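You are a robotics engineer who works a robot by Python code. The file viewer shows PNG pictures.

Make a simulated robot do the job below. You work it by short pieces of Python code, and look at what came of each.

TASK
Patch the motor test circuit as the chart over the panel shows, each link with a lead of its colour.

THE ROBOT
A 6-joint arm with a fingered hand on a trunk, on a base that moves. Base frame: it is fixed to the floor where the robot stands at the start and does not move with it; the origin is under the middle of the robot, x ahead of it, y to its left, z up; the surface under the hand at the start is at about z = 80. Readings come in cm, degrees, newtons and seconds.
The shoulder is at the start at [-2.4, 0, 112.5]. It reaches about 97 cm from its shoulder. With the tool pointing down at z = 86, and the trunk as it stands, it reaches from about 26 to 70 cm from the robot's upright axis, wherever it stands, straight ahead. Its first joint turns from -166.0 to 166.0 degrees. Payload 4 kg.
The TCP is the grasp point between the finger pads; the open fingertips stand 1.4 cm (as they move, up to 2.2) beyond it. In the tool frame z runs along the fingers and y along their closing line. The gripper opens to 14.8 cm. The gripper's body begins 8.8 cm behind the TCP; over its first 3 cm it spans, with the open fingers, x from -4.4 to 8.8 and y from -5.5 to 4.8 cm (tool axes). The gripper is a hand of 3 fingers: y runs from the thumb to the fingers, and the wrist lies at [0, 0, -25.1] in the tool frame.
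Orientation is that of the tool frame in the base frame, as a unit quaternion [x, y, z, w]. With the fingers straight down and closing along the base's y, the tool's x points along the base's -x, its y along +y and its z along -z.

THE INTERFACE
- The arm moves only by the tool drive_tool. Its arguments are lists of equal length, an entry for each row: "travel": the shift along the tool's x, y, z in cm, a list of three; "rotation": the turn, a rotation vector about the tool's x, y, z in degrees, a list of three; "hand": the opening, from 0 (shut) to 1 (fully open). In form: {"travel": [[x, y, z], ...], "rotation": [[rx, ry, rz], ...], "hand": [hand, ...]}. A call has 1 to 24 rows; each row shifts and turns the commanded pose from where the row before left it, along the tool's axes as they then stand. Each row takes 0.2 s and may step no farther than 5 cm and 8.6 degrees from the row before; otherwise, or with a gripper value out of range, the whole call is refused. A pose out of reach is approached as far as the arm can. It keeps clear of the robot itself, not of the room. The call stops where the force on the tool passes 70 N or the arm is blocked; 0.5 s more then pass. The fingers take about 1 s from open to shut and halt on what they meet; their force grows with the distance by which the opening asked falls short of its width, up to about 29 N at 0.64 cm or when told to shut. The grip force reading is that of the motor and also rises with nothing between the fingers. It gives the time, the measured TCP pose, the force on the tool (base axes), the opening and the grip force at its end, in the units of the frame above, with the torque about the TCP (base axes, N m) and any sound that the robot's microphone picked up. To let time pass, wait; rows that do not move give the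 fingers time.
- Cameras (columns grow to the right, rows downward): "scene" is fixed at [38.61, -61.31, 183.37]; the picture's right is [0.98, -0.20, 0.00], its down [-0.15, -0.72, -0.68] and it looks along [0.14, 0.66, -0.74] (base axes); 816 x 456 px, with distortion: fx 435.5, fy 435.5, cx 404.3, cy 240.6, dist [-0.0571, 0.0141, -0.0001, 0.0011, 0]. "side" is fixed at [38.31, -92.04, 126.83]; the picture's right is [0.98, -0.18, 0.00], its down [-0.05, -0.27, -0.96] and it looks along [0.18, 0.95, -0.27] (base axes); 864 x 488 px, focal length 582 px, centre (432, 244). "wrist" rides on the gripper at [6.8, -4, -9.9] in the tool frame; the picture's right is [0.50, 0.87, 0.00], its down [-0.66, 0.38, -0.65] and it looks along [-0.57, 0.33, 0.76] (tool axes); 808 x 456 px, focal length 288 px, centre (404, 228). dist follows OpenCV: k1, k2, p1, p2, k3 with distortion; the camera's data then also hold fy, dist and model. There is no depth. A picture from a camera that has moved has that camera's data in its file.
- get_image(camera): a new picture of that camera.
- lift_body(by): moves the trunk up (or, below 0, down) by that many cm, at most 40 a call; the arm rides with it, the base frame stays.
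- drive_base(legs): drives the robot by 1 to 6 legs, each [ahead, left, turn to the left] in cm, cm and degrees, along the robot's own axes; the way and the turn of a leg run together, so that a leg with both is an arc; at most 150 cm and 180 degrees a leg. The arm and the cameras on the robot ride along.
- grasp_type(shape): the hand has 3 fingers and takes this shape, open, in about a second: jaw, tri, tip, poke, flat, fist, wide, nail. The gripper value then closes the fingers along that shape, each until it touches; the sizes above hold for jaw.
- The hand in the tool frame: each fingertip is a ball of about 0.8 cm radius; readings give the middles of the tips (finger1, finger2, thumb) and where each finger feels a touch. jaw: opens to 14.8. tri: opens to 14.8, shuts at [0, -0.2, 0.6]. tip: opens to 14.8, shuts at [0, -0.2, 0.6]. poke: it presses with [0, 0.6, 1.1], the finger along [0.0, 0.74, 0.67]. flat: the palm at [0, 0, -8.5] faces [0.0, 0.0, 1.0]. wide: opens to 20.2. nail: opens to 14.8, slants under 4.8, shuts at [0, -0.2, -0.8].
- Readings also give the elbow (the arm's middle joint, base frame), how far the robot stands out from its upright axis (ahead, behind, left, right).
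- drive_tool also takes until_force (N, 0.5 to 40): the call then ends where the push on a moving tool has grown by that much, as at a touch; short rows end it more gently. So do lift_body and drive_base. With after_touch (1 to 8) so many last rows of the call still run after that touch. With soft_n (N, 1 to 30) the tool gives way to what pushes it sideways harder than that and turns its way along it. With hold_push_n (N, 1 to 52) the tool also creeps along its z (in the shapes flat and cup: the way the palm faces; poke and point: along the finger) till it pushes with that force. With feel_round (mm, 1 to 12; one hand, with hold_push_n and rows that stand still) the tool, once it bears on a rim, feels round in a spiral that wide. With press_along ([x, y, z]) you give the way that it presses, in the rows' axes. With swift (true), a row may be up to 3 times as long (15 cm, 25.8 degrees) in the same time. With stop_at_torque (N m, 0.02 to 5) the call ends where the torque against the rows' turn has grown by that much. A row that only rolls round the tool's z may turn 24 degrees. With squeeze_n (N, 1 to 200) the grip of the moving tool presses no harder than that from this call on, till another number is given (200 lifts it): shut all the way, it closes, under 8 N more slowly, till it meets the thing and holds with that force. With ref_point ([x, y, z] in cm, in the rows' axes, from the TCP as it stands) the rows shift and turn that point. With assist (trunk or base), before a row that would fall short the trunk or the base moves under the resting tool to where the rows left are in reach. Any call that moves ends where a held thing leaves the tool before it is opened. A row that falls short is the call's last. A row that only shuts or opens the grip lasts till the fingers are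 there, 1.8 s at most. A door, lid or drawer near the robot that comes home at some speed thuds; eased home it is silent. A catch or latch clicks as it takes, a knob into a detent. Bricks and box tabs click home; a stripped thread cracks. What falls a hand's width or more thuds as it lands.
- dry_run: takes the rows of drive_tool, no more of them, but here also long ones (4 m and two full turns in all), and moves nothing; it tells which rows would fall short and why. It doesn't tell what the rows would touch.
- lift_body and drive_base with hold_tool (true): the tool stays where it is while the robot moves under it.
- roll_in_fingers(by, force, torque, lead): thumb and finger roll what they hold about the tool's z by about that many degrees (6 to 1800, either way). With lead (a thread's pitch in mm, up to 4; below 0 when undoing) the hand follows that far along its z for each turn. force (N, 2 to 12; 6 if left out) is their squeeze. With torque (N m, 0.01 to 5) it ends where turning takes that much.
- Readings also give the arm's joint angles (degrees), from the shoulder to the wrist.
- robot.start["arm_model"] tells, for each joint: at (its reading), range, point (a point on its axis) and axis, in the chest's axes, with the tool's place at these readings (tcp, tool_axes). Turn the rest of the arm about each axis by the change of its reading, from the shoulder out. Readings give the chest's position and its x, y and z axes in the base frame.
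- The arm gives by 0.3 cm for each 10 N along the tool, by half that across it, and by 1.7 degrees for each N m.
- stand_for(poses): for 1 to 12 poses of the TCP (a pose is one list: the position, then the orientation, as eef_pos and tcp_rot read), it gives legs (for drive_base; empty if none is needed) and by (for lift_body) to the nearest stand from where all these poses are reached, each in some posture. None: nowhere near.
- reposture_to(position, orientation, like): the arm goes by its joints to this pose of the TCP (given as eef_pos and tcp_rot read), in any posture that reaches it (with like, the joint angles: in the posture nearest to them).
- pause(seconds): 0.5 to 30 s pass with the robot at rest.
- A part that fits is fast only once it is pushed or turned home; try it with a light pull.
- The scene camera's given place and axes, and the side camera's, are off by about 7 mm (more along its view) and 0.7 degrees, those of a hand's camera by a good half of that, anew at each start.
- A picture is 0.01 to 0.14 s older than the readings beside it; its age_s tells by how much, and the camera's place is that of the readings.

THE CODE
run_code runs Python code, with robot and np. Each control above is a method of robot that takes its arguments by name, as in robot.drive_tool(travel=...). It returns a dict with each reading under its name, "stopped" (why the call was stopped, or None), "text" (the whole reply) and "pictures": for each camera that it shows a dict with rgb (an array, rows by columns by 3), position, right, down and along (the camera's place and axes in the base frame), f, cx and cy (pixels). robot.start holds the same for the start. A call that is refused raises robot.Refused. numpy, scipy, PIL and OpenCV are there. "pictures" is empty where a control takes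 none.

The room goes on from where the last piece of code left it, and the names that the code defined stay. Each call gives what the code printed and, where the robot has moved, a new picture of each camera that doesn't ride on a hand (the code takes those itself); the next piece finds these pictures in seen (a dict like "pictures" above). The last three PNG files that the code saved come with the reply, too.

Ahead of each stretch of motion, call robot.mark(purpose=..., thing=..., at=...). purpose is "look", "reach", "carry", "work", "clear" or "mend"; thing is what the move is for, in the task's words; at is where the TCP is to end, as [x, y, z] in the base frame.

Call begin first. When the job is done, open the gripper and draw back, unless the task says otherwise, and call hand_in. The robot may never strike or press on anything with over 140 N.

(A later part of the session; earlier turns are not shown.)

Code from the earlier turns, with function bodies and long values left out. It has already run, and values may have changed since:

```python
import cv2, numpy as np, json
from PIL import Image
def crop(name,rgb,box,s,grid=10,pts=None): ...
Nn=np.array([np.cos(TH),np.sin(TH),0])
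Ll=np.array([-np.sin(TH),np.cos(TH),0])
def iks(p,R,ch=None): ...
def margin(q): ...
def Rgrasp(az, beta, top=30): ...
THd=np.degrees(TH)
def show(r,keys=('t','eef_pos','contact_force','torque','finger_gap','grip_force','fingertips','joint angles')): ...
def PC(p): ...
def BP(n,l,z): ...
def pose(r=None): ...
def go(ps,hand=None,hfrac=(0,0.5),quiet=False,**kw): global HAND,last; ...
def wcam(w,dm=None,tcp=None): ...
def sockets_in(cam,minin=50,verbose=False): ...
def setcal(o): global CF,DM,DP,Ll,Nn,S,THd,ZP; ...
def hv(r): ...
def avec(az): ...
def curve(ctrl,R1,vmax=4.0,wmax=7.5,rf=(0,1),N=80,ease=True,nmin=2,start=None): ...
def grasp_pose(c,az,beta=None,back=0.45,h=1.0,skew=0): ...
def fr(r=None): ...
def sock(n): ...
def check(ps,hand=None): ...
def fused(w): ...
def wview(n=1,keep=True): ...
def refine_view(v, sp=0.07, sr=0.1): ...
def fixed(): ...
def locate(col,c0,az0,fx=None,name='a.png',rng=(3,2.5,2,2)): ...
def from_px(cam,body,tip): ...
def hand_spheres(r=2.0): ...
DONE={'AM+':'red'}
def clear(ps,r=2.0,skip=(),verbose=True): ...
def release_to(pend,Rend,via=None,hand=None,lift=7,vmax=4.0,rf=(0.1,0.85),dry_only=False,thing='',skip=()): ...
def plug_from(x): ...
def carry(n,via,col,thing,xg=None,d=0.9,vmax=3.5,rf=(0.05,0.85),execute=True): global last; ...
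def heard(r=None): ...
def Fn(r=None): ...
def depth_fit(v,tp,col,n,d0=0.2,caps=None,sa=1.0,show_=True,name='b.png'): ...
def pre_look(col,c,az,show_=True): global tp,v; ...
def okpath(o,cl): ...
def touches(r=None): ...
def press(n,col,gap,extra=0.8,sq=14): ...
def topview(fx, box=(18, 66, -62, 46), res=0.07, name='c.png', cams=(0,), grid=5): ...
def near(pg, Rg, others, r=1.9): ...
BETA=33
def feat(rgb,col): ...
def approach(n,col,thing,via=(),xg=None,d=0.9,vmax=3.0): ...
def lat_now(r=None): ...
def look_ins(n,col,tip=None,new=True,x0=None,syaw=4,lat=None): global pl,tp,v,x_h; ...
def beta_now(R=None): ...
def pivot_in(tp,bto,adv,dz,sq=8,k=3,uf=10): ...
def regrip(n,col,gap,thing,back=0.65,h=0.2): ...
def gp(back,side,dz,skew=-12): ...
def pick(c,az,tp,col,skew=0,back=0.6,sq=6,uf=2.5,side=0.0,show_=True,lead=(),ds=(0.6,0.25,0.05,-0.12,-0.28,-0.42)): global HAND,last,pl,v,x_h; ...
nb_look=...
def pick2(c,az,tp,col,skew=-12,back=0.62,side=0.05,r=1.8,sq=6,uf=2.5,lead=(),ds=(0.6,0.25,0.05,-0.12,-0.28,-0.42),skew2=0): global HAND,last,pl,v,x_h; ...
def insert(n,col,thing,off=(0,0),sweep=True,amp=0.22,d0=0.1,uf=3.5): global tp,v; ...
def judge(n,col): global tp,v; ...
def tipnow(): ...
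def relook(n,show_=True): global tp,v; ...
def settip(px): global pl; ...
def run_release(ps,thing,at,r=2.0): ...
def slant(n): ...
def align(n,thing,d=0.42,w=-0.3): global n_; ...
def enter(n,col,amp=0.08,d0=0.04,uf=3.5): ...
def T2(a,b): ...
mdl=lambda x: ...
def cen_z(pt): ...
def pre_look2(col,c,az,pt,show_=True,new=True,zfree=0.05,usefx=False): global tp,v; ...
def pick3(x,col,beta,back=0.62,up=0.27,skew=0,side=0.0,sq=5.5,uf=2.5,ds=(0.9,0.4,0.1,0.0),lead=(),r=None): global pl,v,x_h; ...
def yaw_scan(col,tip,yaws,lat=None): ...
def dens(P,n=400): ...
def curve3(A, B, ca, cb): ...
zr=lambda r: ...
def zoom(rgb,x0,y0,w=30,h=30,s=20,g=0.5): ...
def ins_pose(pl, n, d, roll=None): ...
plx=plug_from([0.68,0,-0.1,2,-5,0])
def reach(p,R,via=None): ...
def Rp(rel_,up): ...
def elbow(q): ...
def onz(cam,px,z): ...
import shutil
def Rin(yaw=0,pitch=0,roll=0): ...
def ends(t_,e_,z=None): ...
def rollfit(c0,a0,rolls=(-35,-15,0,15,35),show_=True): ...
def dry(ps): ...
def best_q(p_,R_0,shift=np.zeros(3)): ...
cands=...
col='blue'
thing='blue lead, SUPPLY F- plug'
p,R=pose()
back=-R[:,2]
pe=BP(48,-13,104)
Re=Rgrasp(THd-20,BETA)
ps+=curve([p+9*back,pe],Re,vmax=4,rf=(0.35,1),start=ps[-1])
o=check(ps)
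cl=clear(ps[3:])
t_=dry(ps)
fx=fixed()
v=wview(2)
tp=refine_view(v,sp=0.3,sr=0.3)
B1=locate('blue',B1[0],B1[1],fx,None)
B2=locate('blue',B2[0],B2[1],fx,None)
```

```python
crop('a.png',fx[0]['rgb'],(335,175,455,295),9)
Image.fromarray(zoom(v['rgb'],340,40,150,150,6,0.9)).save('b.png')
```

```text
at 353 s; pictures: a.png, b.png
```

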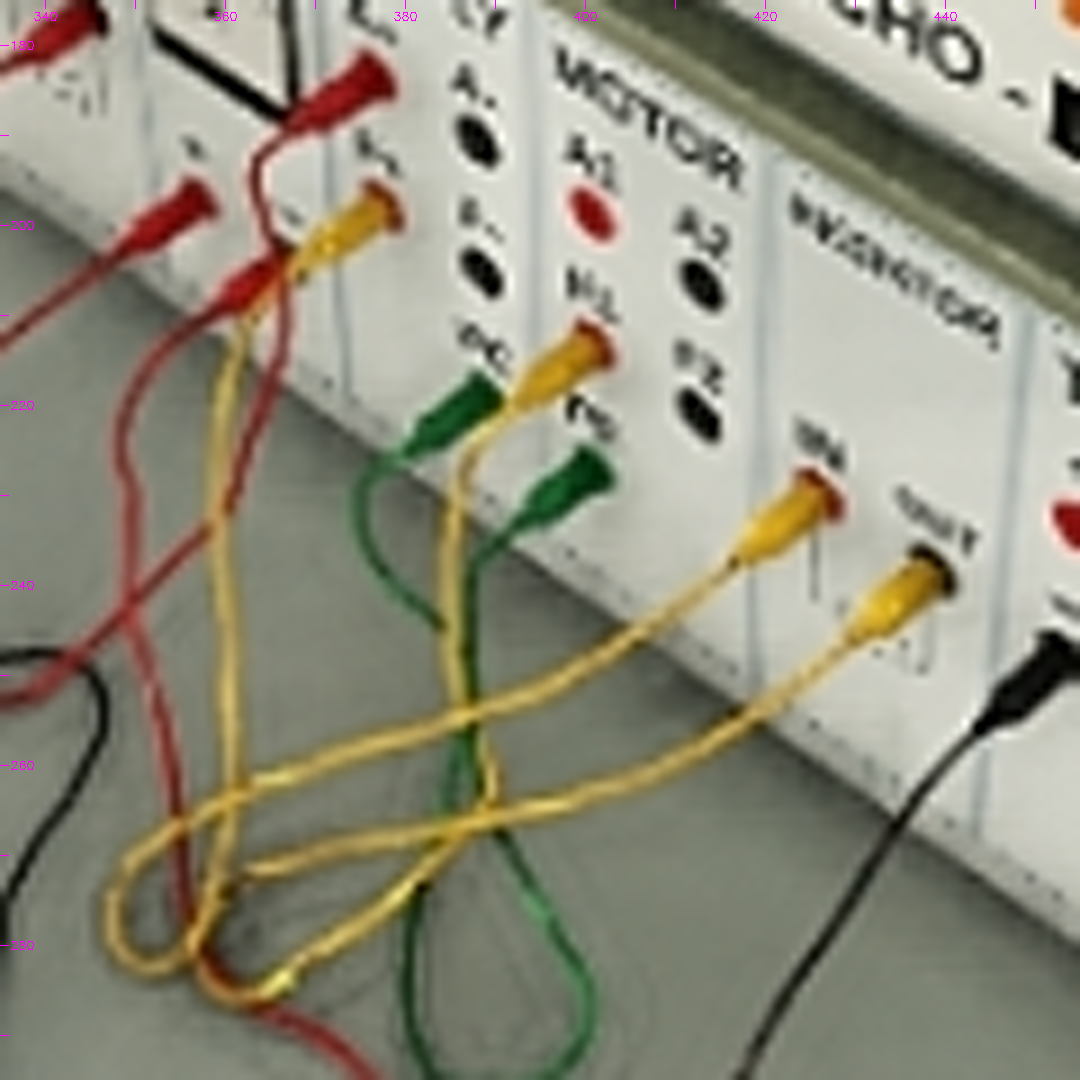

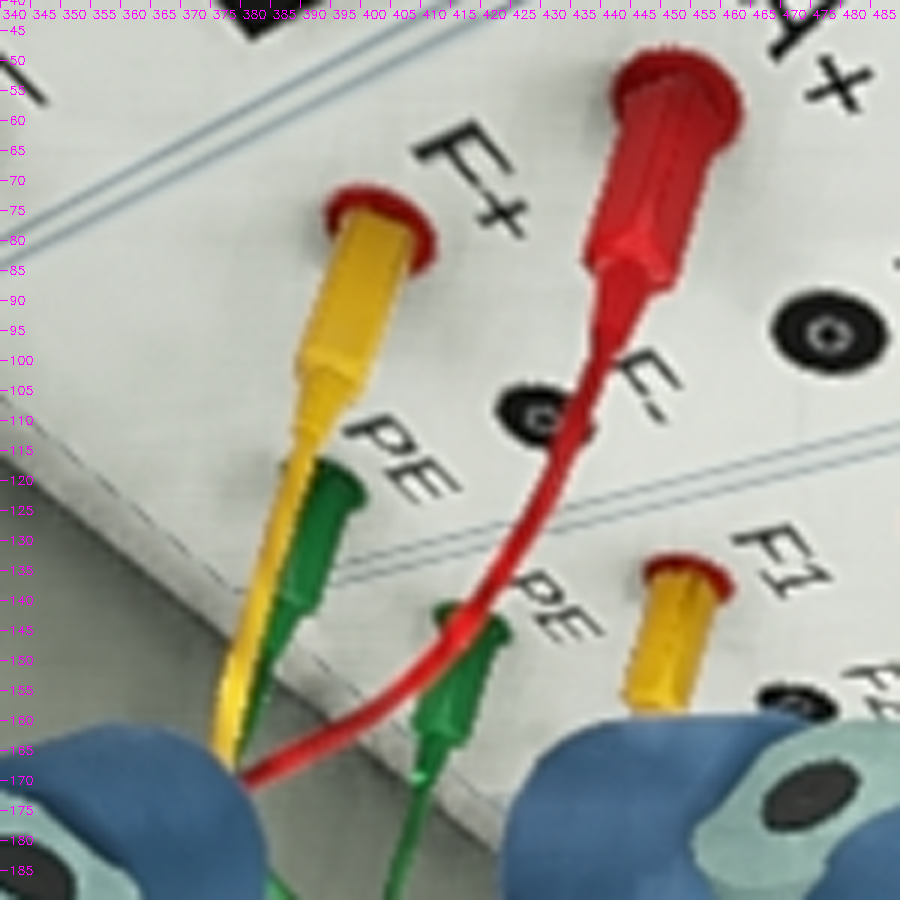

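```python
def c3(A,B):
    out=curve3(np.array(A,float),np.array(B,float),fx[0],fx[1]); print(out); return out
print('A+'); cA=c3([(367.5,189.3),(363.5,194),(364.5,200),(366.5,208),(365.5,217),(362.5,226),(359,233.5),(350,242),(340,251)],[(368.5,209),(363.5,211.5),(363.5,219),(365.3,228),(365,238),(360,253),(356,264),(340,280),(323,296)])
print('F+'); cF=c3([(367,206),(362,211),(359.5,222),(359.5,236),(360.5,250),(361,264)],[(367.5,234.5),(361,239),(355,249),(353,263),(352.5,280),(350.5,297),(345,310)])
print('F1'); c1=c3([(391,221),(386.5,226.5),(385,238),(386,250),(389,262)],[(397,242.5),(392,247),(388.5,256),(387,268),(389,277),(392,284)])
print('R_IN'); c2_=c3([(416,238),(405,246),(393,252),(378,257),(362,263)],[(431,251),(418,257),(402,266),(380,277),(360,287),(345,296)])
c,az=BP(39.2,18.5,ZP),THd-116
pg,Rg=grasp_pose(c,az,back=0.65); pre=pg+[0,0,1.6]-0.3*avec(az)
ps=curve([BP(46,14,103),BP(41,21,96),pre],Rg,vmax=3.5,rf=(0,0.8)); o=check(ps); cl=clear(ps); t_=dry(ps); print(t_)
print(np.array([PC(q) for q,_ in ps]).round(1))
```

```text
A+
[[[60.8, 3.4, 98.4]], [[60.2, 4.5, 96.3], [60.5, 4.9, 95.8], [65.5, 11.0, 88.9]], [[56.7, -0.0, 99.0], [58.8, 2.6, 96.0], [62.7, 7.4, 90.4]], [[54.0, -3.8, 100.2]], [[56.6, 0.2, 92.1]], [[55.4, 0.5, 89.0]], [[53.8, 0.6, 86.9]], [[51.1, 2.1, 84.0]], [[48.1, 3.8, 81.0]]]
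F+
[[[59.8, 2.9, 92.6]], [[58.1, 3.4, 91.4]], [[54.9, 1.2, 90.6]], [[52.0, -1.8, 88.9]], [[49.6, -4.6, 86.8]], [[46.9, -7.7, 85.3]]]
F1
[[[60.2, -6.9, 92.7]], [[58.6, -6.6, 91.3]], [[56.1, -8.4, 89.7], [59.0, -5.3, 85.1]], [[52.3, -12.8, 91.0], [53.9, -11.0, 88.3]], [[47.2, -19.2, 95.5], [51.6, -14.5, 87.8]]]
R_IN
[[[60.2, -16.9, 92.8]], [[56.5, -16.1, 91.8]], [[53.7, -14.1, 90.0]], [[50.8, -10.8, 87.6]], [[47.5, -7.3, 84.9]]]
rows 16 end [-62.  64.  78. 146. -89.  45.] max err 0.0 min margin 8.0 min|j6| 44.0 max step 13.0
clearance {'panel': 11.3, 'table': 1.6, 'plugs': 8.2} {'panel': (13, np.int64(33)), 'table': (15, np.int64(10)), 'plugs': (14, ('ST_IN', 35))}
every row is in reach
[[ 47.7   9.3 103.8]
 [ 47.2  10.3 103.5]
 [ 46.8  11.3 103. ]
 [ 46.3  12.4 102.4]
 [ 45.7  13.4 101.7]
 [ 45.1  14.3 100.9]
 [ 44.5  15.3  99.9]
 [ 43.9  16.2  98.8]
 [ 43.3  17.   97.5]
 [ 42.7  17.7  96.1]
 [ 42.1  18.4  94.6]
 [ 41.6  18.9  93. ]
 [ 41.1  19.3  91.2]
 [ 40.4  19.6  88.5]
 [ 39.9  19.6  85.1]
 [ 39.7  19.5  83.6]]
at 353 s; pictures: scene, side
```

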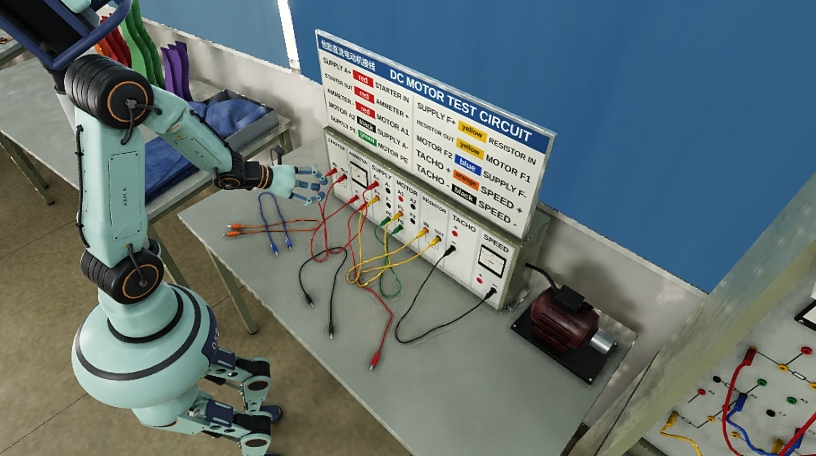

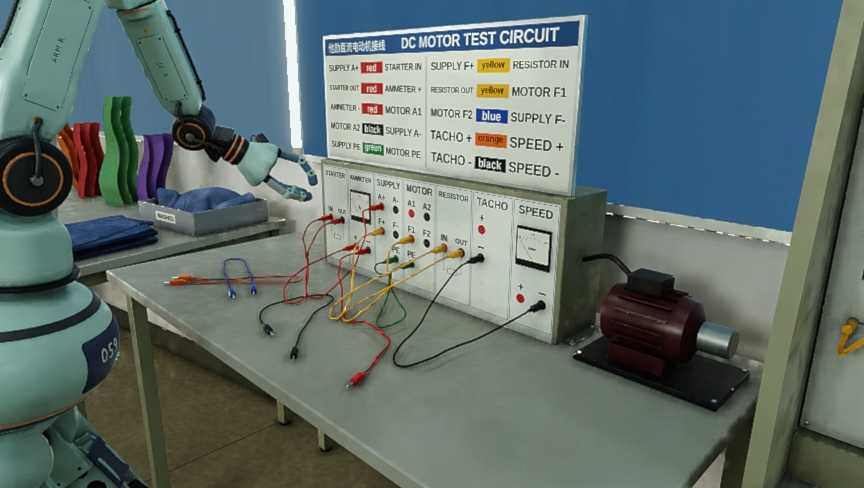

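```python
if okpath(o,cl) and 'short' not in t_:
    robot.mark(purpose='reach',thing=thing,at=pg.tolist()); go(ps,hv(1.9)); c,az=pre_look(col,c,az); nb=nb_look(col,B1); Image.fromarray(v['rgb']).save('a.png')
```

```text
stopped: None | t=357.0 eef_pos=[21.71, 38.46, 83.65] contact_force=[0.4, -0.3, -1.1] torque=[-0.04, 0.0, 0.01] finger_gap=2.28 grip_force=0.1 fingertips=[[1.71, 0.88, 0.59], [-1.58, 0.88, 0.6], [-0.01, -1.85, 0.65]] joint angles=[-61.6, 63.7, 0.0, 78.4, 145.2, -88.8, 44.7]
    ["joints allow a turn about the tool's z of: [120.0, -210.0]"]
wrist fit [ 21.8   37.4  -79.63] {'n': 47, 'of': 49, 'inl': 46, 'mad': 0.28} moved by [ 0.   -0.07] 1.8
nb [ 17.4   36.11 -74.49] {'n': 25, 'of': 25, 'inl': 25, 'mad': 0.11} in own frame [ 0.48 -4.56  0.  ] 5.1379458859912575
at 357 s; pictures: scene, side, b.png, a.png
```

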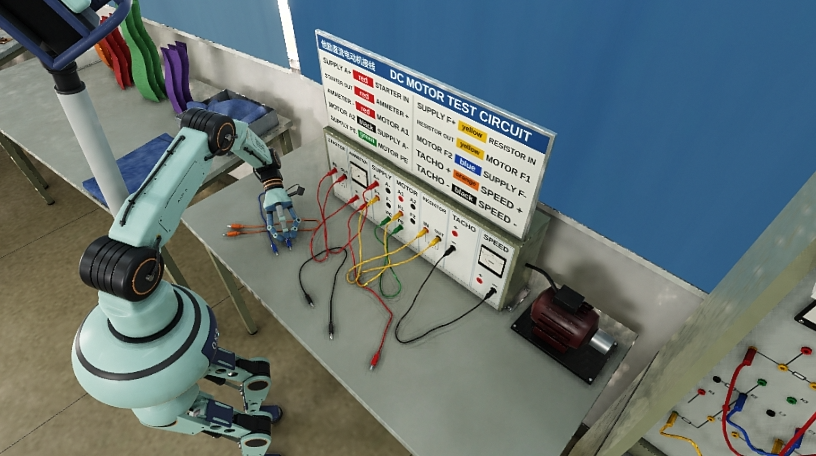

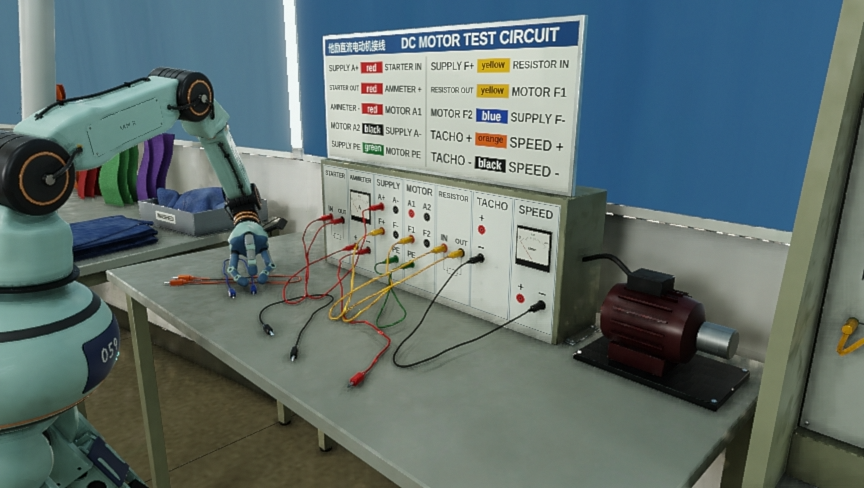

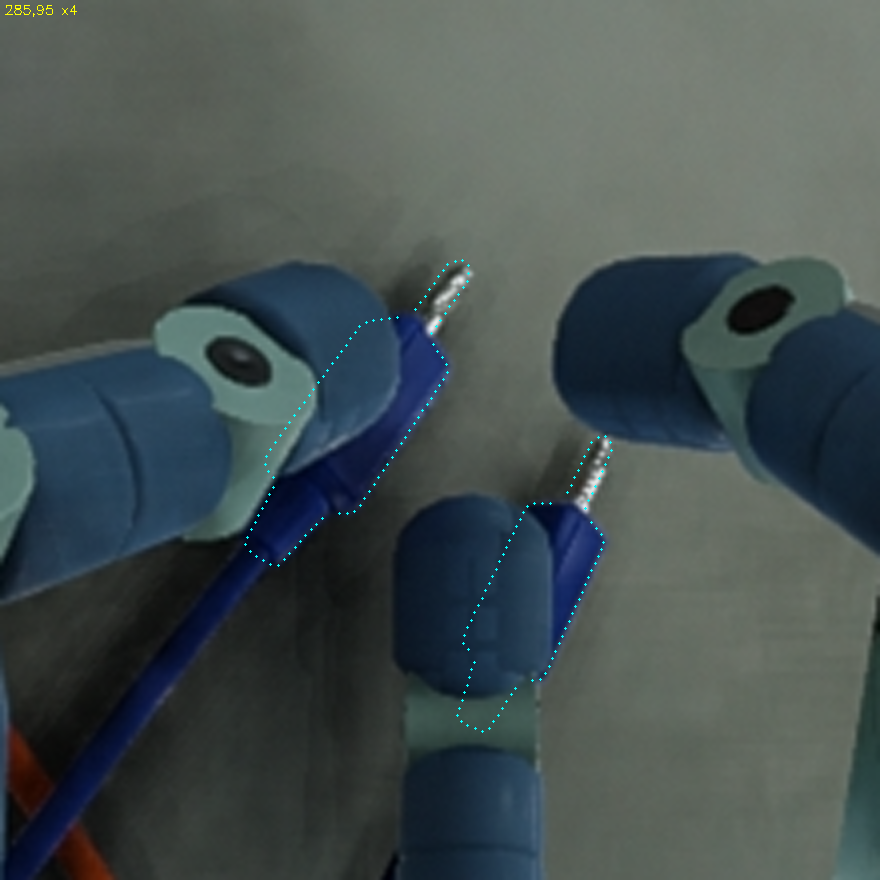

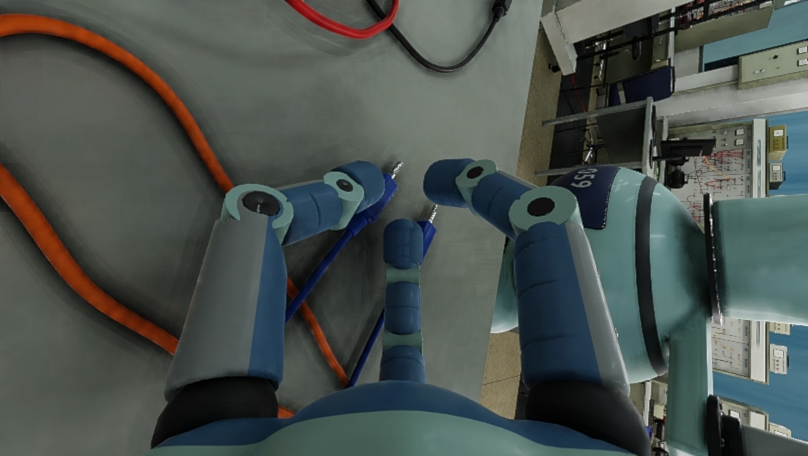

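```python
c2,a2=ends((402.3,160.7),(350,233.5)); az=(az+a2)/2; B1=nb
print(pick(c,az,tp,col,skew=0,back=0.62,side=0.0,sq=5.5))
```

```text
len 5.64 az -80.5 centre [21.79 37.37 80.6 ]
stopped: None | t=359.8 eef_pos=[21.49, 38.13, 81.94] contact_force=[0.1, -0.8, 0.0] torque=[-0.01, -0.02, 0.02] finger_gap=1.56 grip_force=5.3 fingertips=[[0.7, 0.42, 0.23], [-1.13, 0.77, 0.48], [0.01, -1.35, 0.51]] joint angles=[-61.6, 65.2, 0.0, 78.8, 144.5, -86.9, 45.4]
    ['mean force: [0.06, -0.15, -0.12]', 'touch: [-, [-0.78, 0.34, 0.49], [-0.32, -0.72, 0.55]]', "joints allow a turn about the tool's z of: [120.0, -210.0]", 'a touch in row 5; it went on from row 7']
TCP over plan -0.04 tips z [82.5  81.18 81.11] r [0.82 1.37 1.35] [None, [-0.78, 0.34, 0.49], [-0.32, -0.72, 0.55]]
in hand [ 0.68  0.   -0.16  0.88  3.28 -2.49] {'n': 24, 'of': 29, 'inl': 24, 'mad': 0.24}
True
at 360 s; pictures: scene, side, a.png
```

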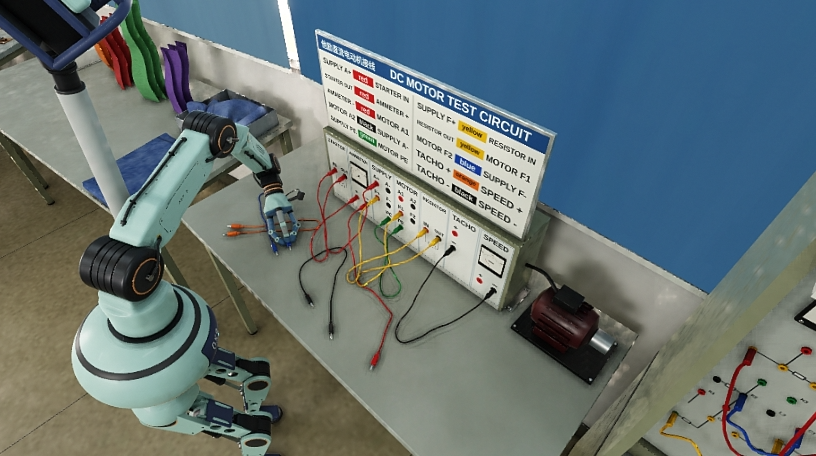

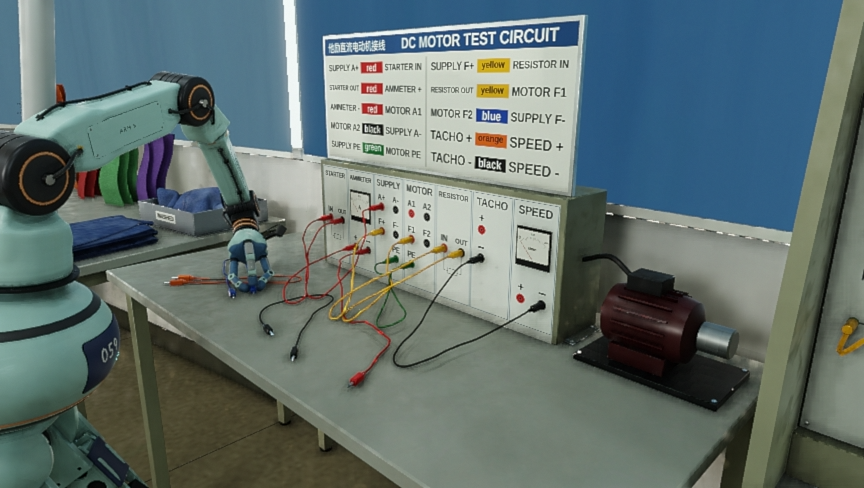

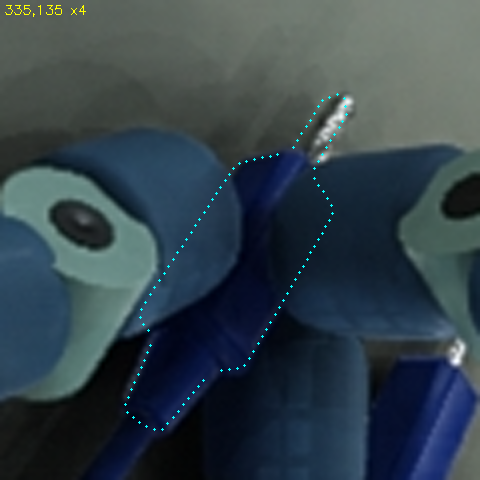

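```python
ROLL=0
p,R=pose(); pi_,Ri=ins_pose(plug_from([0.68,0,-0.15,1,-5,0]),'F-',1.0)
ps=[(p+[0,0,0.8],R)]
ps+=curve([p+[0,0,11],BP(41,8,102),BP(46,-9,100),BP(54,-8,94.5),pi_-2.5*Nn-2.2*Ll,pi_],Ri,vmax=3.0,rf=(0.06,0.72),start=ps[0])
print(np.array([PC(q) for q,_ in ps]).round(1)); o=check(ps); cl=clear(ps[1:],r=1.4); t_=dry(ps); print(t_)
if o[:,6].max()<0.1 and o[:,7].min()>2 and cl['plugs']>0.4 and cl['panel']>1.5 and 'short' not in t_:
    robot.mark(purpose='carry',thing=thing,at=pi_.tolist()); go(ps); print(fr())
    x_h=np.array([0.68,0,-0.1,0,-4,0]); look_ins('F-',col); Image.fromarray(v['rgb']).save('a.png')
```

```text
[[39.3 19.2 82.7]
 [39.3 19.1 84.4]
 [39.5 18.3 87.1]
 [39.7 17.1 89.4]
 [40.1 15.5 91.5]
 [40.6 13.5 93.2]
 [41.2 11.4 94.7]
 [42.   9.1 95.8]
 [42.9  6.7 96.7]
 [43.9  4.5 97.3]
 [44.9  2.3 97.6]
 [46.1  0.4 97.7]
 [47.4 -1.2 97.6]
 [48.7 -2.6 97.3]
 [50.  -3.7 96.9]
 [51.3 -4.4 96.4]
 [52.6 -4.8 95.9]
 [53.9 -4.9 95.4]
 [56.5 -4.2 94.4]
 [58.9 -2.4 93.9]
 [59.8 -1.5 93.8]]
rows 21 end [-20.  32. 117. -21. -28.  67.] max err 0.01 min margin 11.0 min|j6| 28.0 max step 17.0
clearance {'panel': 2.6, 'table': 2.6, 'plugs': 1.8} {'panel': (19, np.int64(0)), 'table': (0, np.int64(10)), 'plugs': (19, ('F+', 22))}
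every row is in reach
stopped: None | t=364.5 eef_pos=[50.41, 32.73, 93.53] contact_force=[0.2, -0.5, -0.2] torque=[0.01, -0.02, 0.01] finger_gap=1.31 grip_force=5.4 fingertips=[[0.53, 0.36, 0.2], [-1.13, 0.77, 0.48], [-0.02, -1.3, 0.57]] joint angles=[-19.3, 32.3, 0.0, 116.1, -21.9, -27.7, 68.7]
    ['touch: [-, [-0.76, 0.16, 0.52], [-0.34, -0.84, 0.46]]', "joints allow a turn about the tool's z of: [100.0, -240.0]"]
(array([0.64, 1.37, 1.3 ]), array([0.2 , 0.48, 0.57]))
['A-', 'F-', 'A1', 'A2']
view shift [-0.02 -0.05  0.08  0.02  0.02 -0.01] res px 0.12
lat 0.0 in hand [ 0.74  0.01  0.07  0.91 -9.75 -0.56] axis height at pinch -0.06 {'n': 31, 'of': 35, 'inl': 31, 'mad': 0.11}
tip - socket (n,l,z) [-0.78  0.02  0.29] axis [ 1.   -0.    0.08] tip px [433.78 157.05]
at 364 s; pictures: scene, side, b.png, a.png
```

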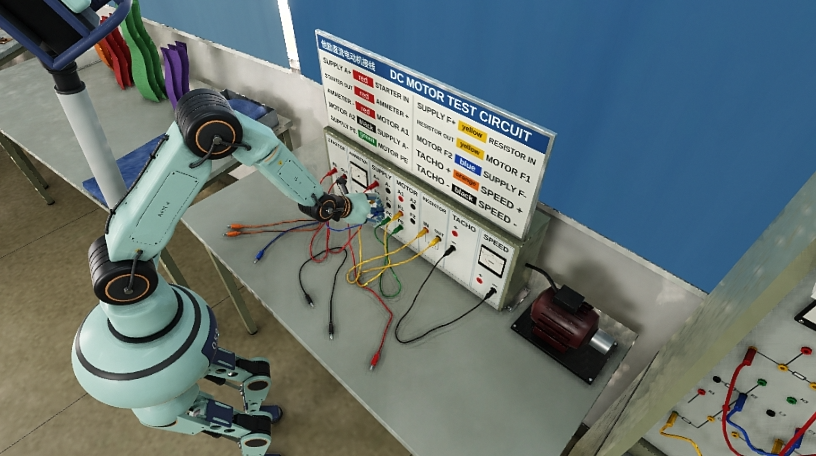

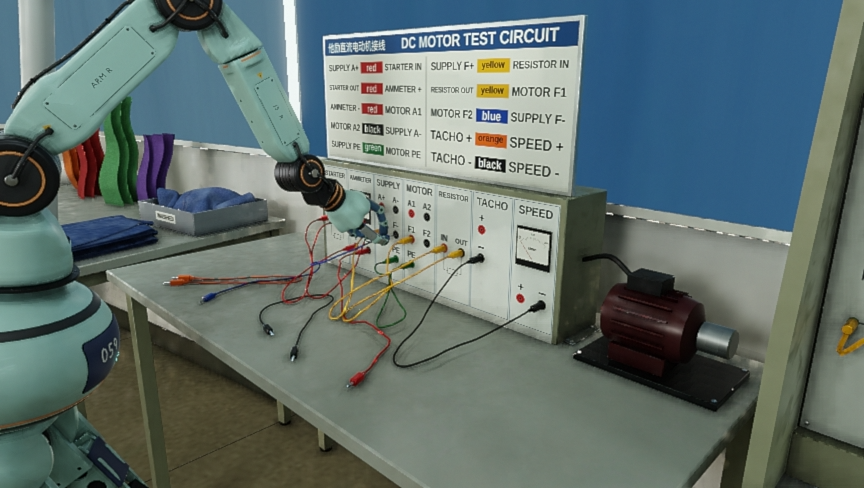

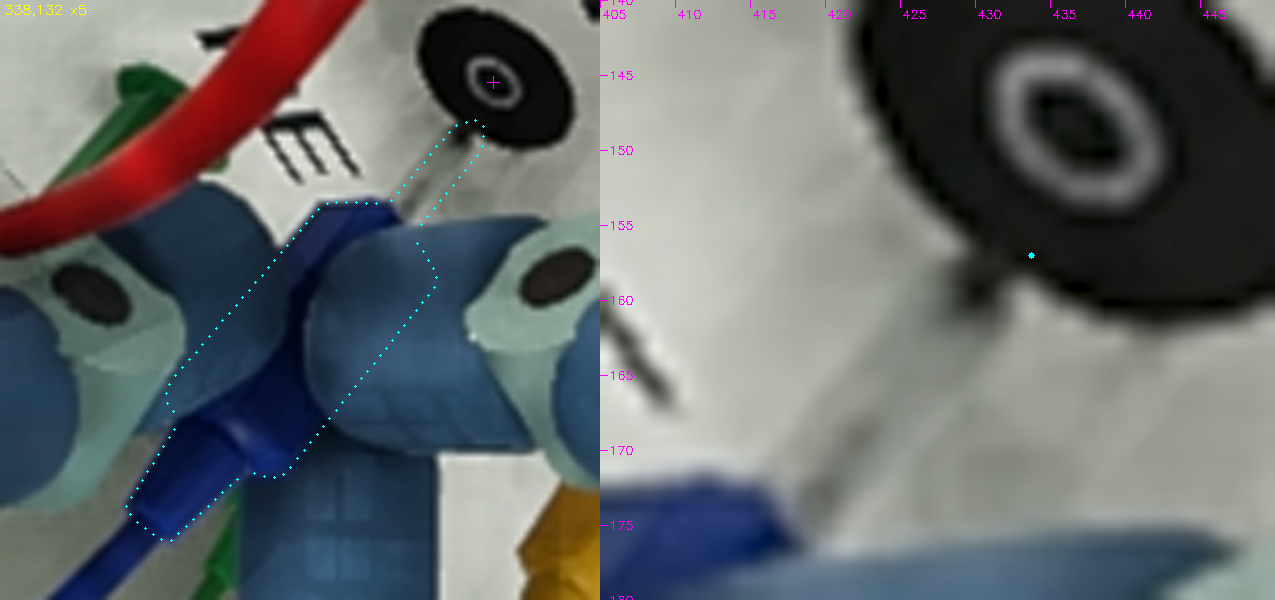

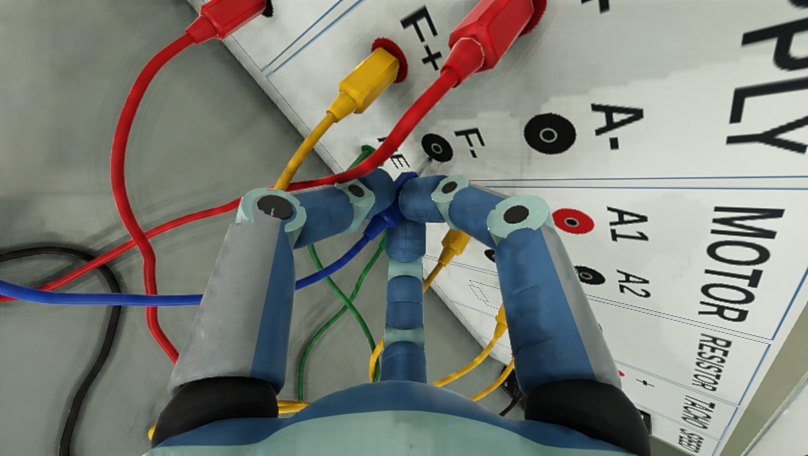

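```python
look_ins('F-',col,tip=(431.9,157.3),new=False,x0=x_h)
shutil.copy('b.png','a.png')
align('F-',thing)
```

```text
lat 0.0 in hand [ 0.75  0.01  0.02  0.56 -7.9  -2.4 ] axis height at pinch -0.08 {'n': 31, 'of': 36, 'inl': 31, 'mad': 0.13}
tip - socket (n,l,z) [-0.76 -0.01  0.14] axis [ 1.   -0.01  0.05] tip px [432.08 157.41]
stopped: None | t=365.2 eef_pos=[50.59, 32.95, 93.84] contact_force=[0.7, 0.2, -0.4] torque=[-0.01, -0.04, 0.0] finger_gap=1.3 grip_force=5.6 fingertips=[[0.63, 0.46, 0.28], [-1.02, 0.79, 0.44], [-0.02, -1.3, 0.57]] joint angles=[-19.9, 31.6, 0.0, 114.4, -22.8, -23.0, 69.9]
    ['touch: [[0.12, 0.68, 1.2], [-0.9, 0.26, 0.5], [-0.26, -0.8, 0.54]]', "joints allow a turn about the tool's z of: [100.0, -240.0]"]
view shift [-0.01 -0.01  0.08 -0.01 -0.05 -0.02] res px 0.39
tip by the old estimate [-0.5   0.06  0.31] px [432.08 157.41] hole px [432.99 152.66] target seen True
at 365 s; pictures: scene, side, a.png, b.png
```

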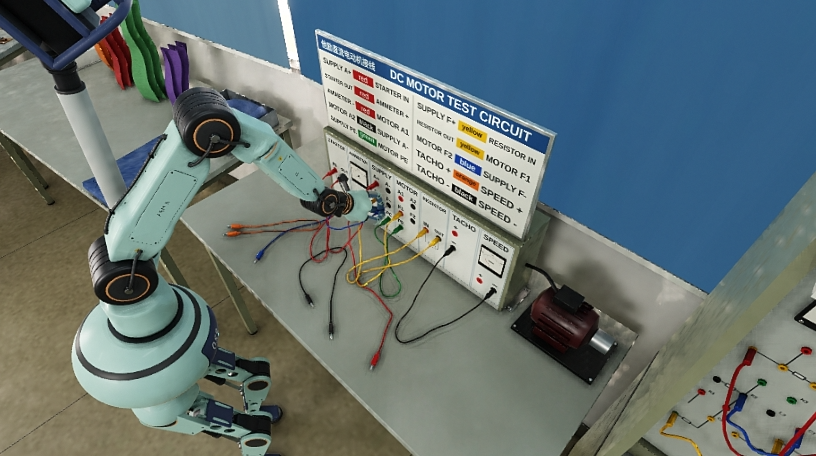

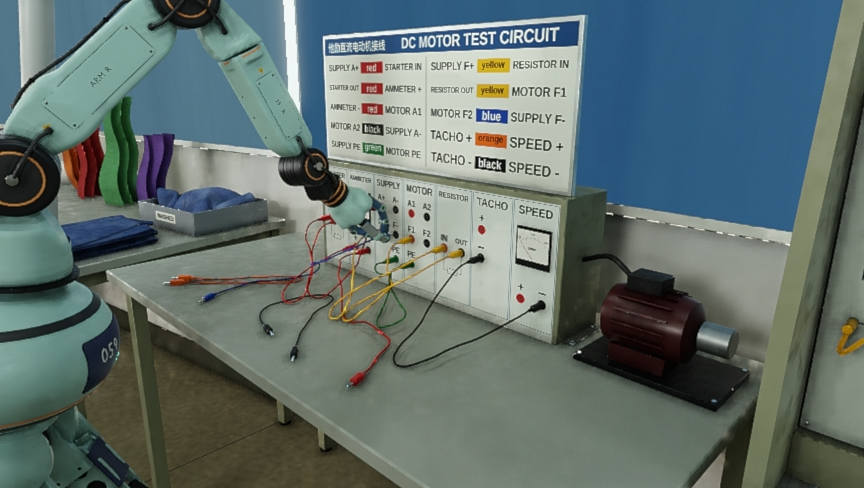

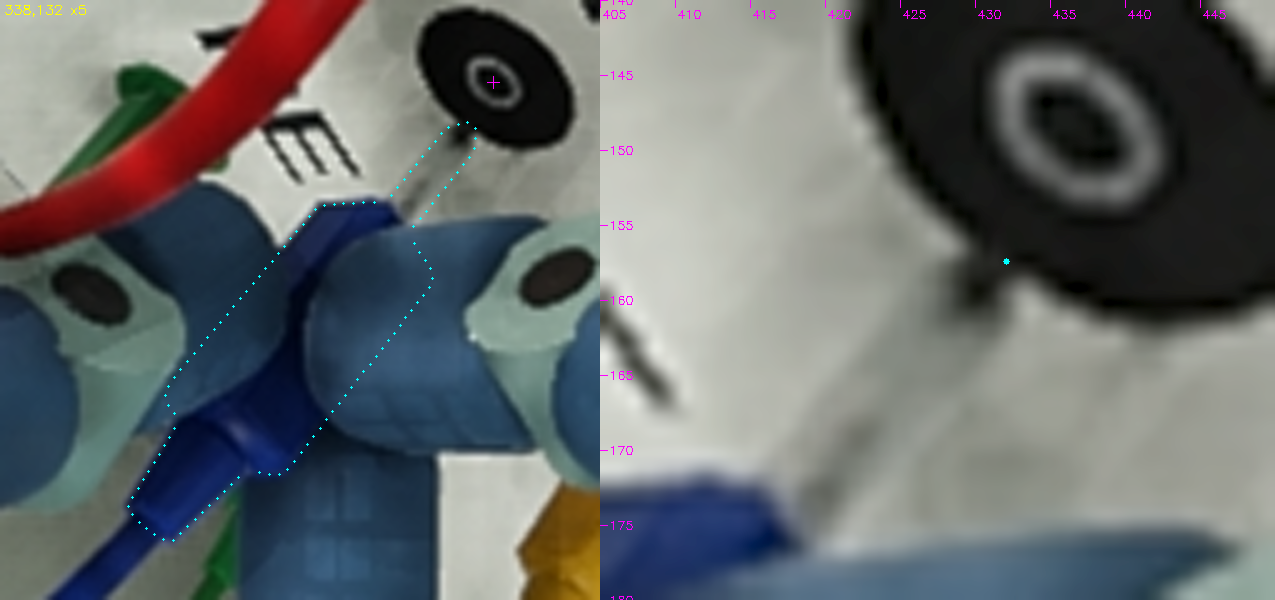

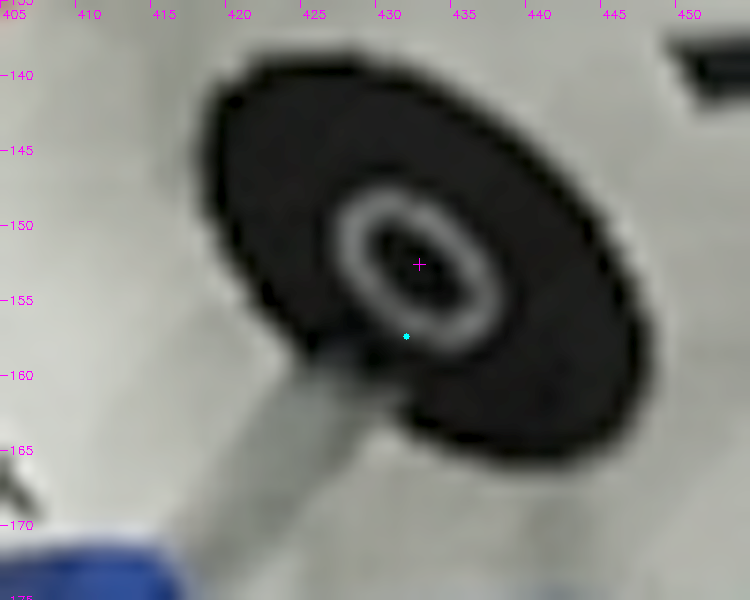

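```python
settip((431.4,157.1))
ok,x=enter('F-',col,amp=0.06,d0=0.03)
```

```text
tip shift [-0.01  0.03 -0.03]
stopped: None | t=367.1 eef_pos=[51.41, 33.44, 93.57] contact_force=[-3.1, -1.4, 1.1] torque=[-0.02, 0.01, 0.0] finger_gap=1.18 grip_force=5.4 fingertips=[[0.71, 0.43, 0.29], [-1.02, 0.79, 0.44], [-0.02, -1.3, 0.57]] joint angles=[-20.1, 32.9, 0.0, 112.2, -23.4, -22.1, 70.7]
    ['touch: [[0.26, 0.68, 1.18], [-0.79, 0.29, 0.5], [-0.16, -0.84, 0.52]]', "joints allow a turn about the tool's z of: [100.0, -240.0]"]
view shift [-0.01 -0.    0.08 -0.04 -0.06 -0.  ] res px 0.36
tip by the old estimate [ 0.46  0.02 -0.01]
gap, yaw, pitch, roll, dl, dz [ 1.17  0.84 -1.04 -1.1   0.01  0.01] {'n': 31, 'of': 35, 'inl': 31, 'mad': 0.16}
by the hole: centre [ 0.78 -0.02 -0.01] axis at pinch (left,up) [-0.04 -0.13] yaw,pitch [ 1.6 -8.6] lat reading 0.0
entered [-3.35  0.6   1.1 ]
at 367 s; pictures: scene, side, b.png
```

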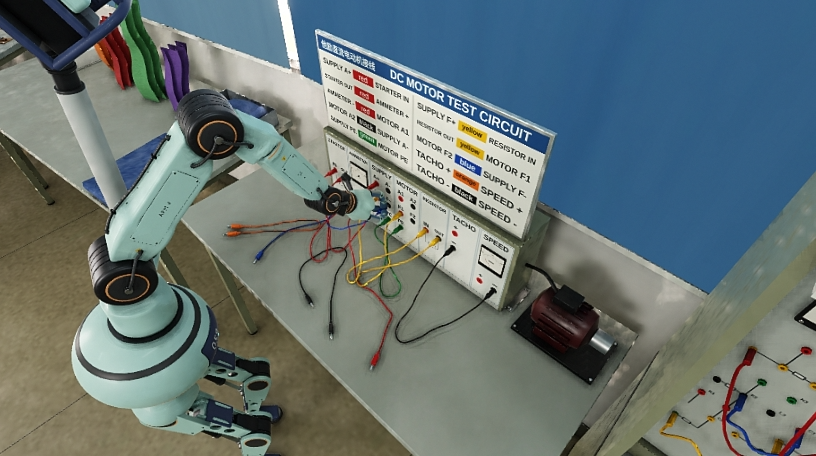

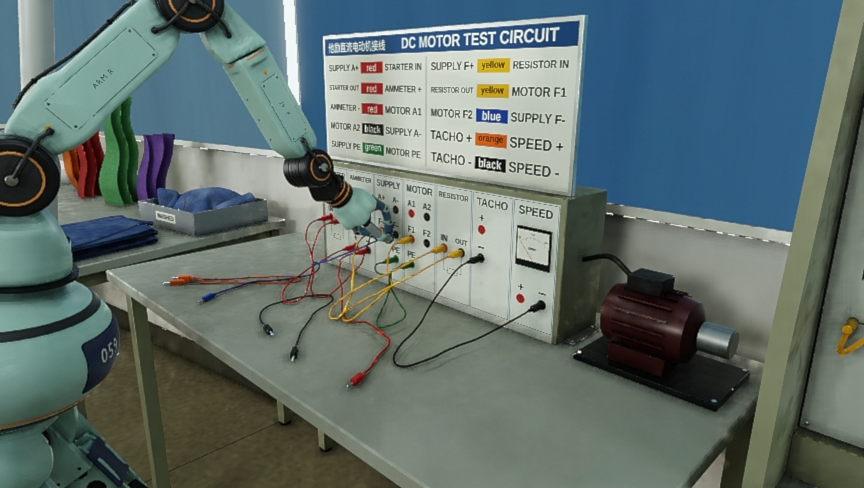

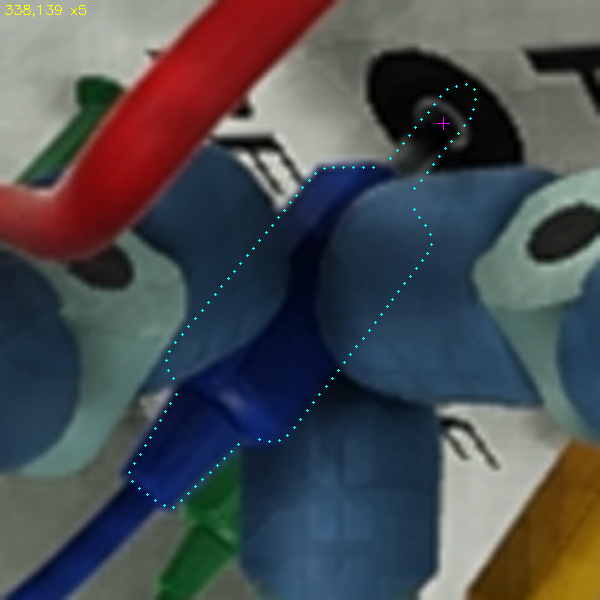

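```python
press('F-',col,x[0]); print(DONE)
fx=fixed(); topview(fx,box=(18,66,-15,50),res=0.06,cams=(0,))
```

```text
stopped: None | t=369.0 eef_pos=[52.47, 34.24, 93.7] contact_force=[-10.8, -7.2, 5.8] torque=[-0.06, 0.0, -0.01] finger_gap=1.13 grip_force=14.8 fingertips=[[0.34, 0.16, 0.11], [-1.03, 0.76, 0.48], [0.03, -1.24, 0.53]] joint angles=[-20.7, 34.0, 0.0, 109.2, -24.0, -20.1, 71.9]
    ['touch: [[0.1, 0.22, 0.94], [-0.73, 0.3, 0.51], [-0.14, -0.8, 0.44]]', "joints allow a turn about the tool's z of: [100.0, -240.0]", 'heard: snap']
push [-12.98   0.19   5.8 ] snap True
pull [1.39 1.14 4.7 ] [] None
view shift [-0.02 -0.07  0.02 -0.01 -0.   -0.02] res px 0.06
TCP-socket [-2.08  0.03  1.15] F(n,l,z) [2.05 1.74 4.7 ] r [0.47 1.3  1.24]
gap, yaw, pitch, roll, dl, dz [ 0.17  0.72 -0.01 -1.69  0.03  0.01] {'n': 27, 'of': 31, 'inl': 26, 'mad': 0.34}
HOLDS
{'AM+': 'red', 'ST_OUT': 'red', 'ST_IN': 'red', 'A+': 'red', 'SP-': 'black', 'T-': 'black', 'R_OUT': 'yellow', 'MPE': 'green', 'SPE': 'green', 'F1': 'yellow', 'AM-': 'red', 'F+': 'yellow', 'R_IN': 'yellow', 'F-': 'blue'}
at 370 s; pictures: scene, side, b.png, c.png
```

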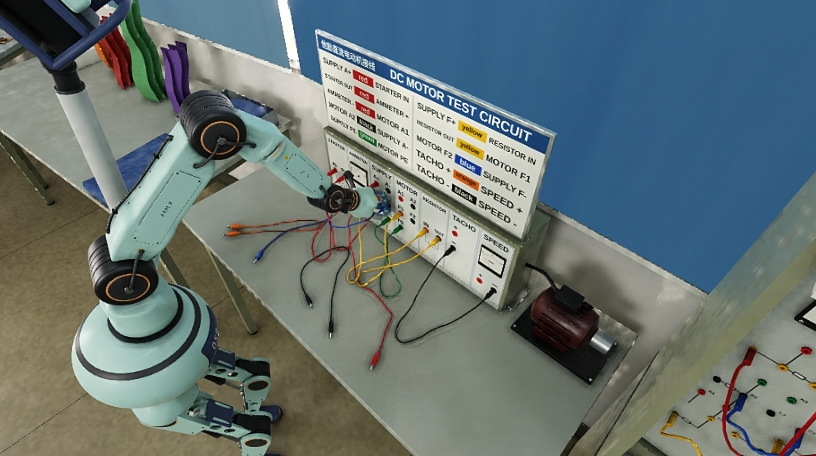

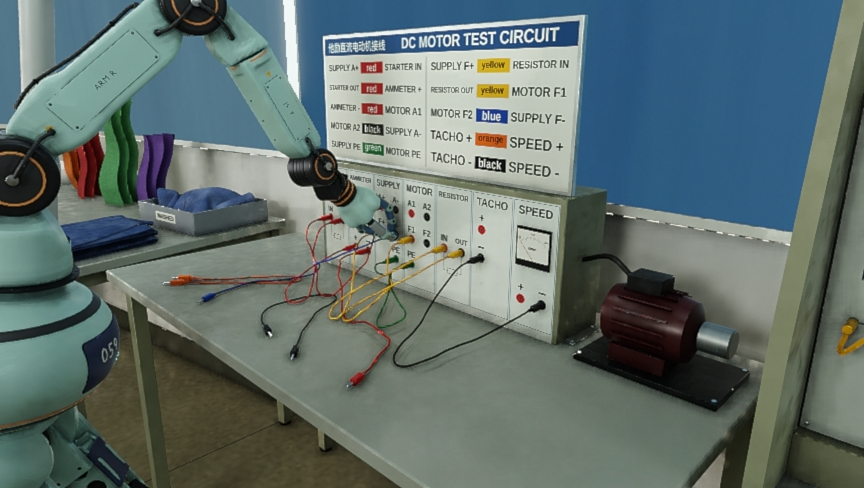

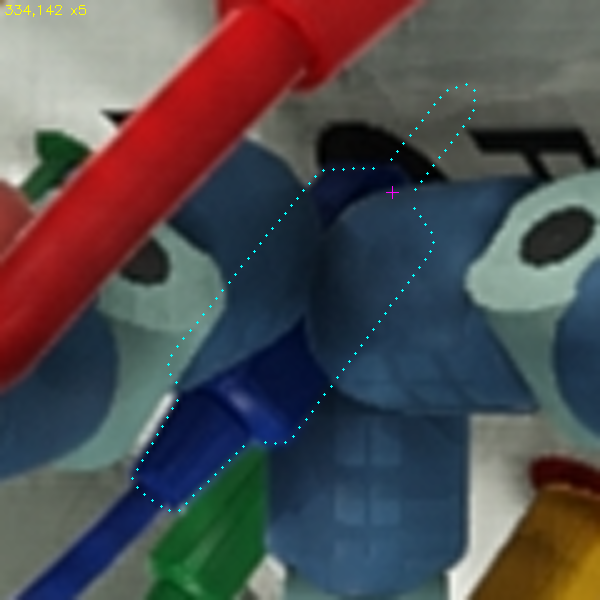

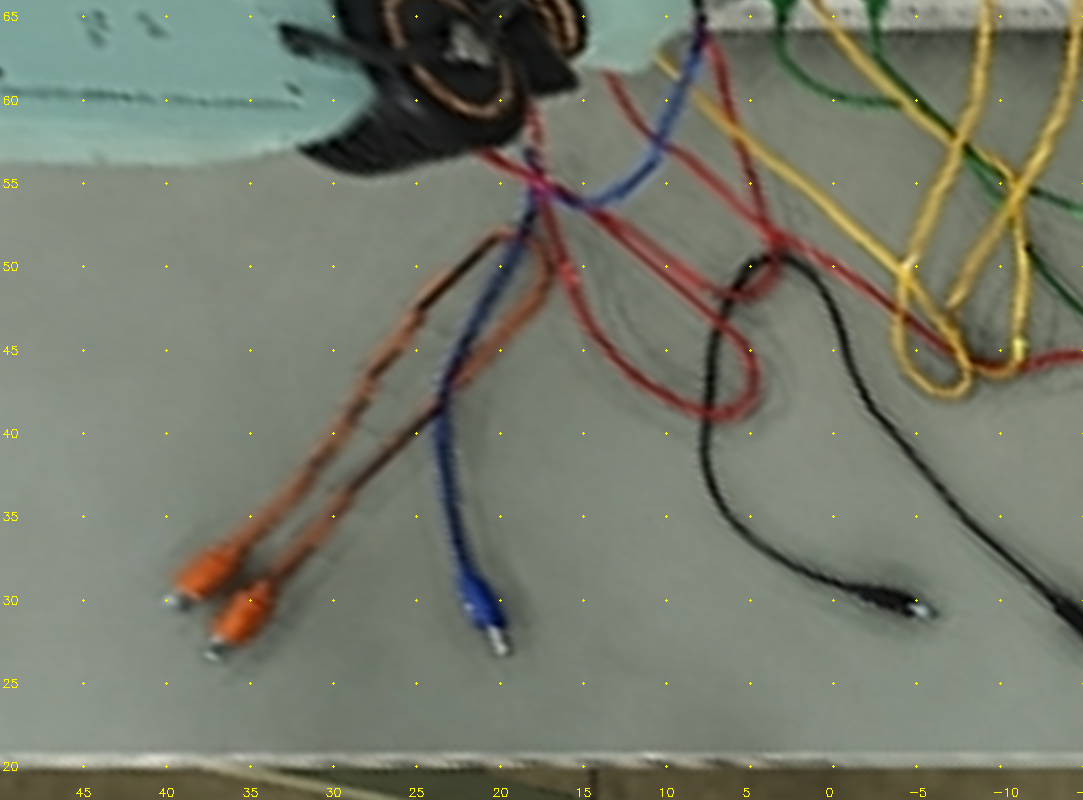

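```python
crop('a.png',fx[0]['rgb'],(285,195,375,270),12)
crop('b.png',fx[1]['rgb'],(270,215,400,310),10)
B1=locate('blue',BP(29.7,20.9,ZP),THd-155,fx,'c.png')
for b in (33,40):
  for sk in (0,8,15):
    pg,Rg=grasp_pose(*B1,beta=b,back=0.65,skew=sk); print(b,sk,[(q.round().tolist(),int(margin(q))) for q in iks(pg,Rg)])
```

```text
plug at [12.65 34.13 80.6 ] panel [29.77 20.94 80.6 ] az -118.3 rel -152.8 {'n': 29, 'of': 31, 'inl': 27, 'mad': 0.29}
33 0 [([-55.0, 62.0, 85.0, 170.0, -86.0, 62.0], -6), ([-55.0, 62.0, 85.0, -10.0, 86.0, -118.0], 28)]
33 8 [([-58.0, 62.0, 86.0, 166.0, -86.0, 60.0], -2), ([-58.0, 62.0, 86.0, -14.0, 86.0, -120.0], 29)]
33 15 [([-60.0, 62.0, 88.0, 162.0, -85.0, 58.0], 1), ([-60.0, 62.0, 88.0, -18.0, 85.0, -122.0], 30)]
40 0 [([-55.0, 57.0, 92.0, 170.0, -78.0, 62.0], -6), ([-55.0, 57.0, 92.0, -10.0, 78.0, -118.0], 37)]
40 8 [([-57.0, 57.0, 93.0, 166.0, -77.0, 60.0], -1), ([-57.0, 57.0, 93.0, -14.0, 77.0, -120.0], 37)]
40 15 [([-60.0, 57.0, 94.0, 162.0, -76.0, 58.0], 1), ([-60.0, 57.0, 94.0, -18.0, 76.0, -122.0], 38)]
at 370 s; pictures: a.png, b.png, c.png
```

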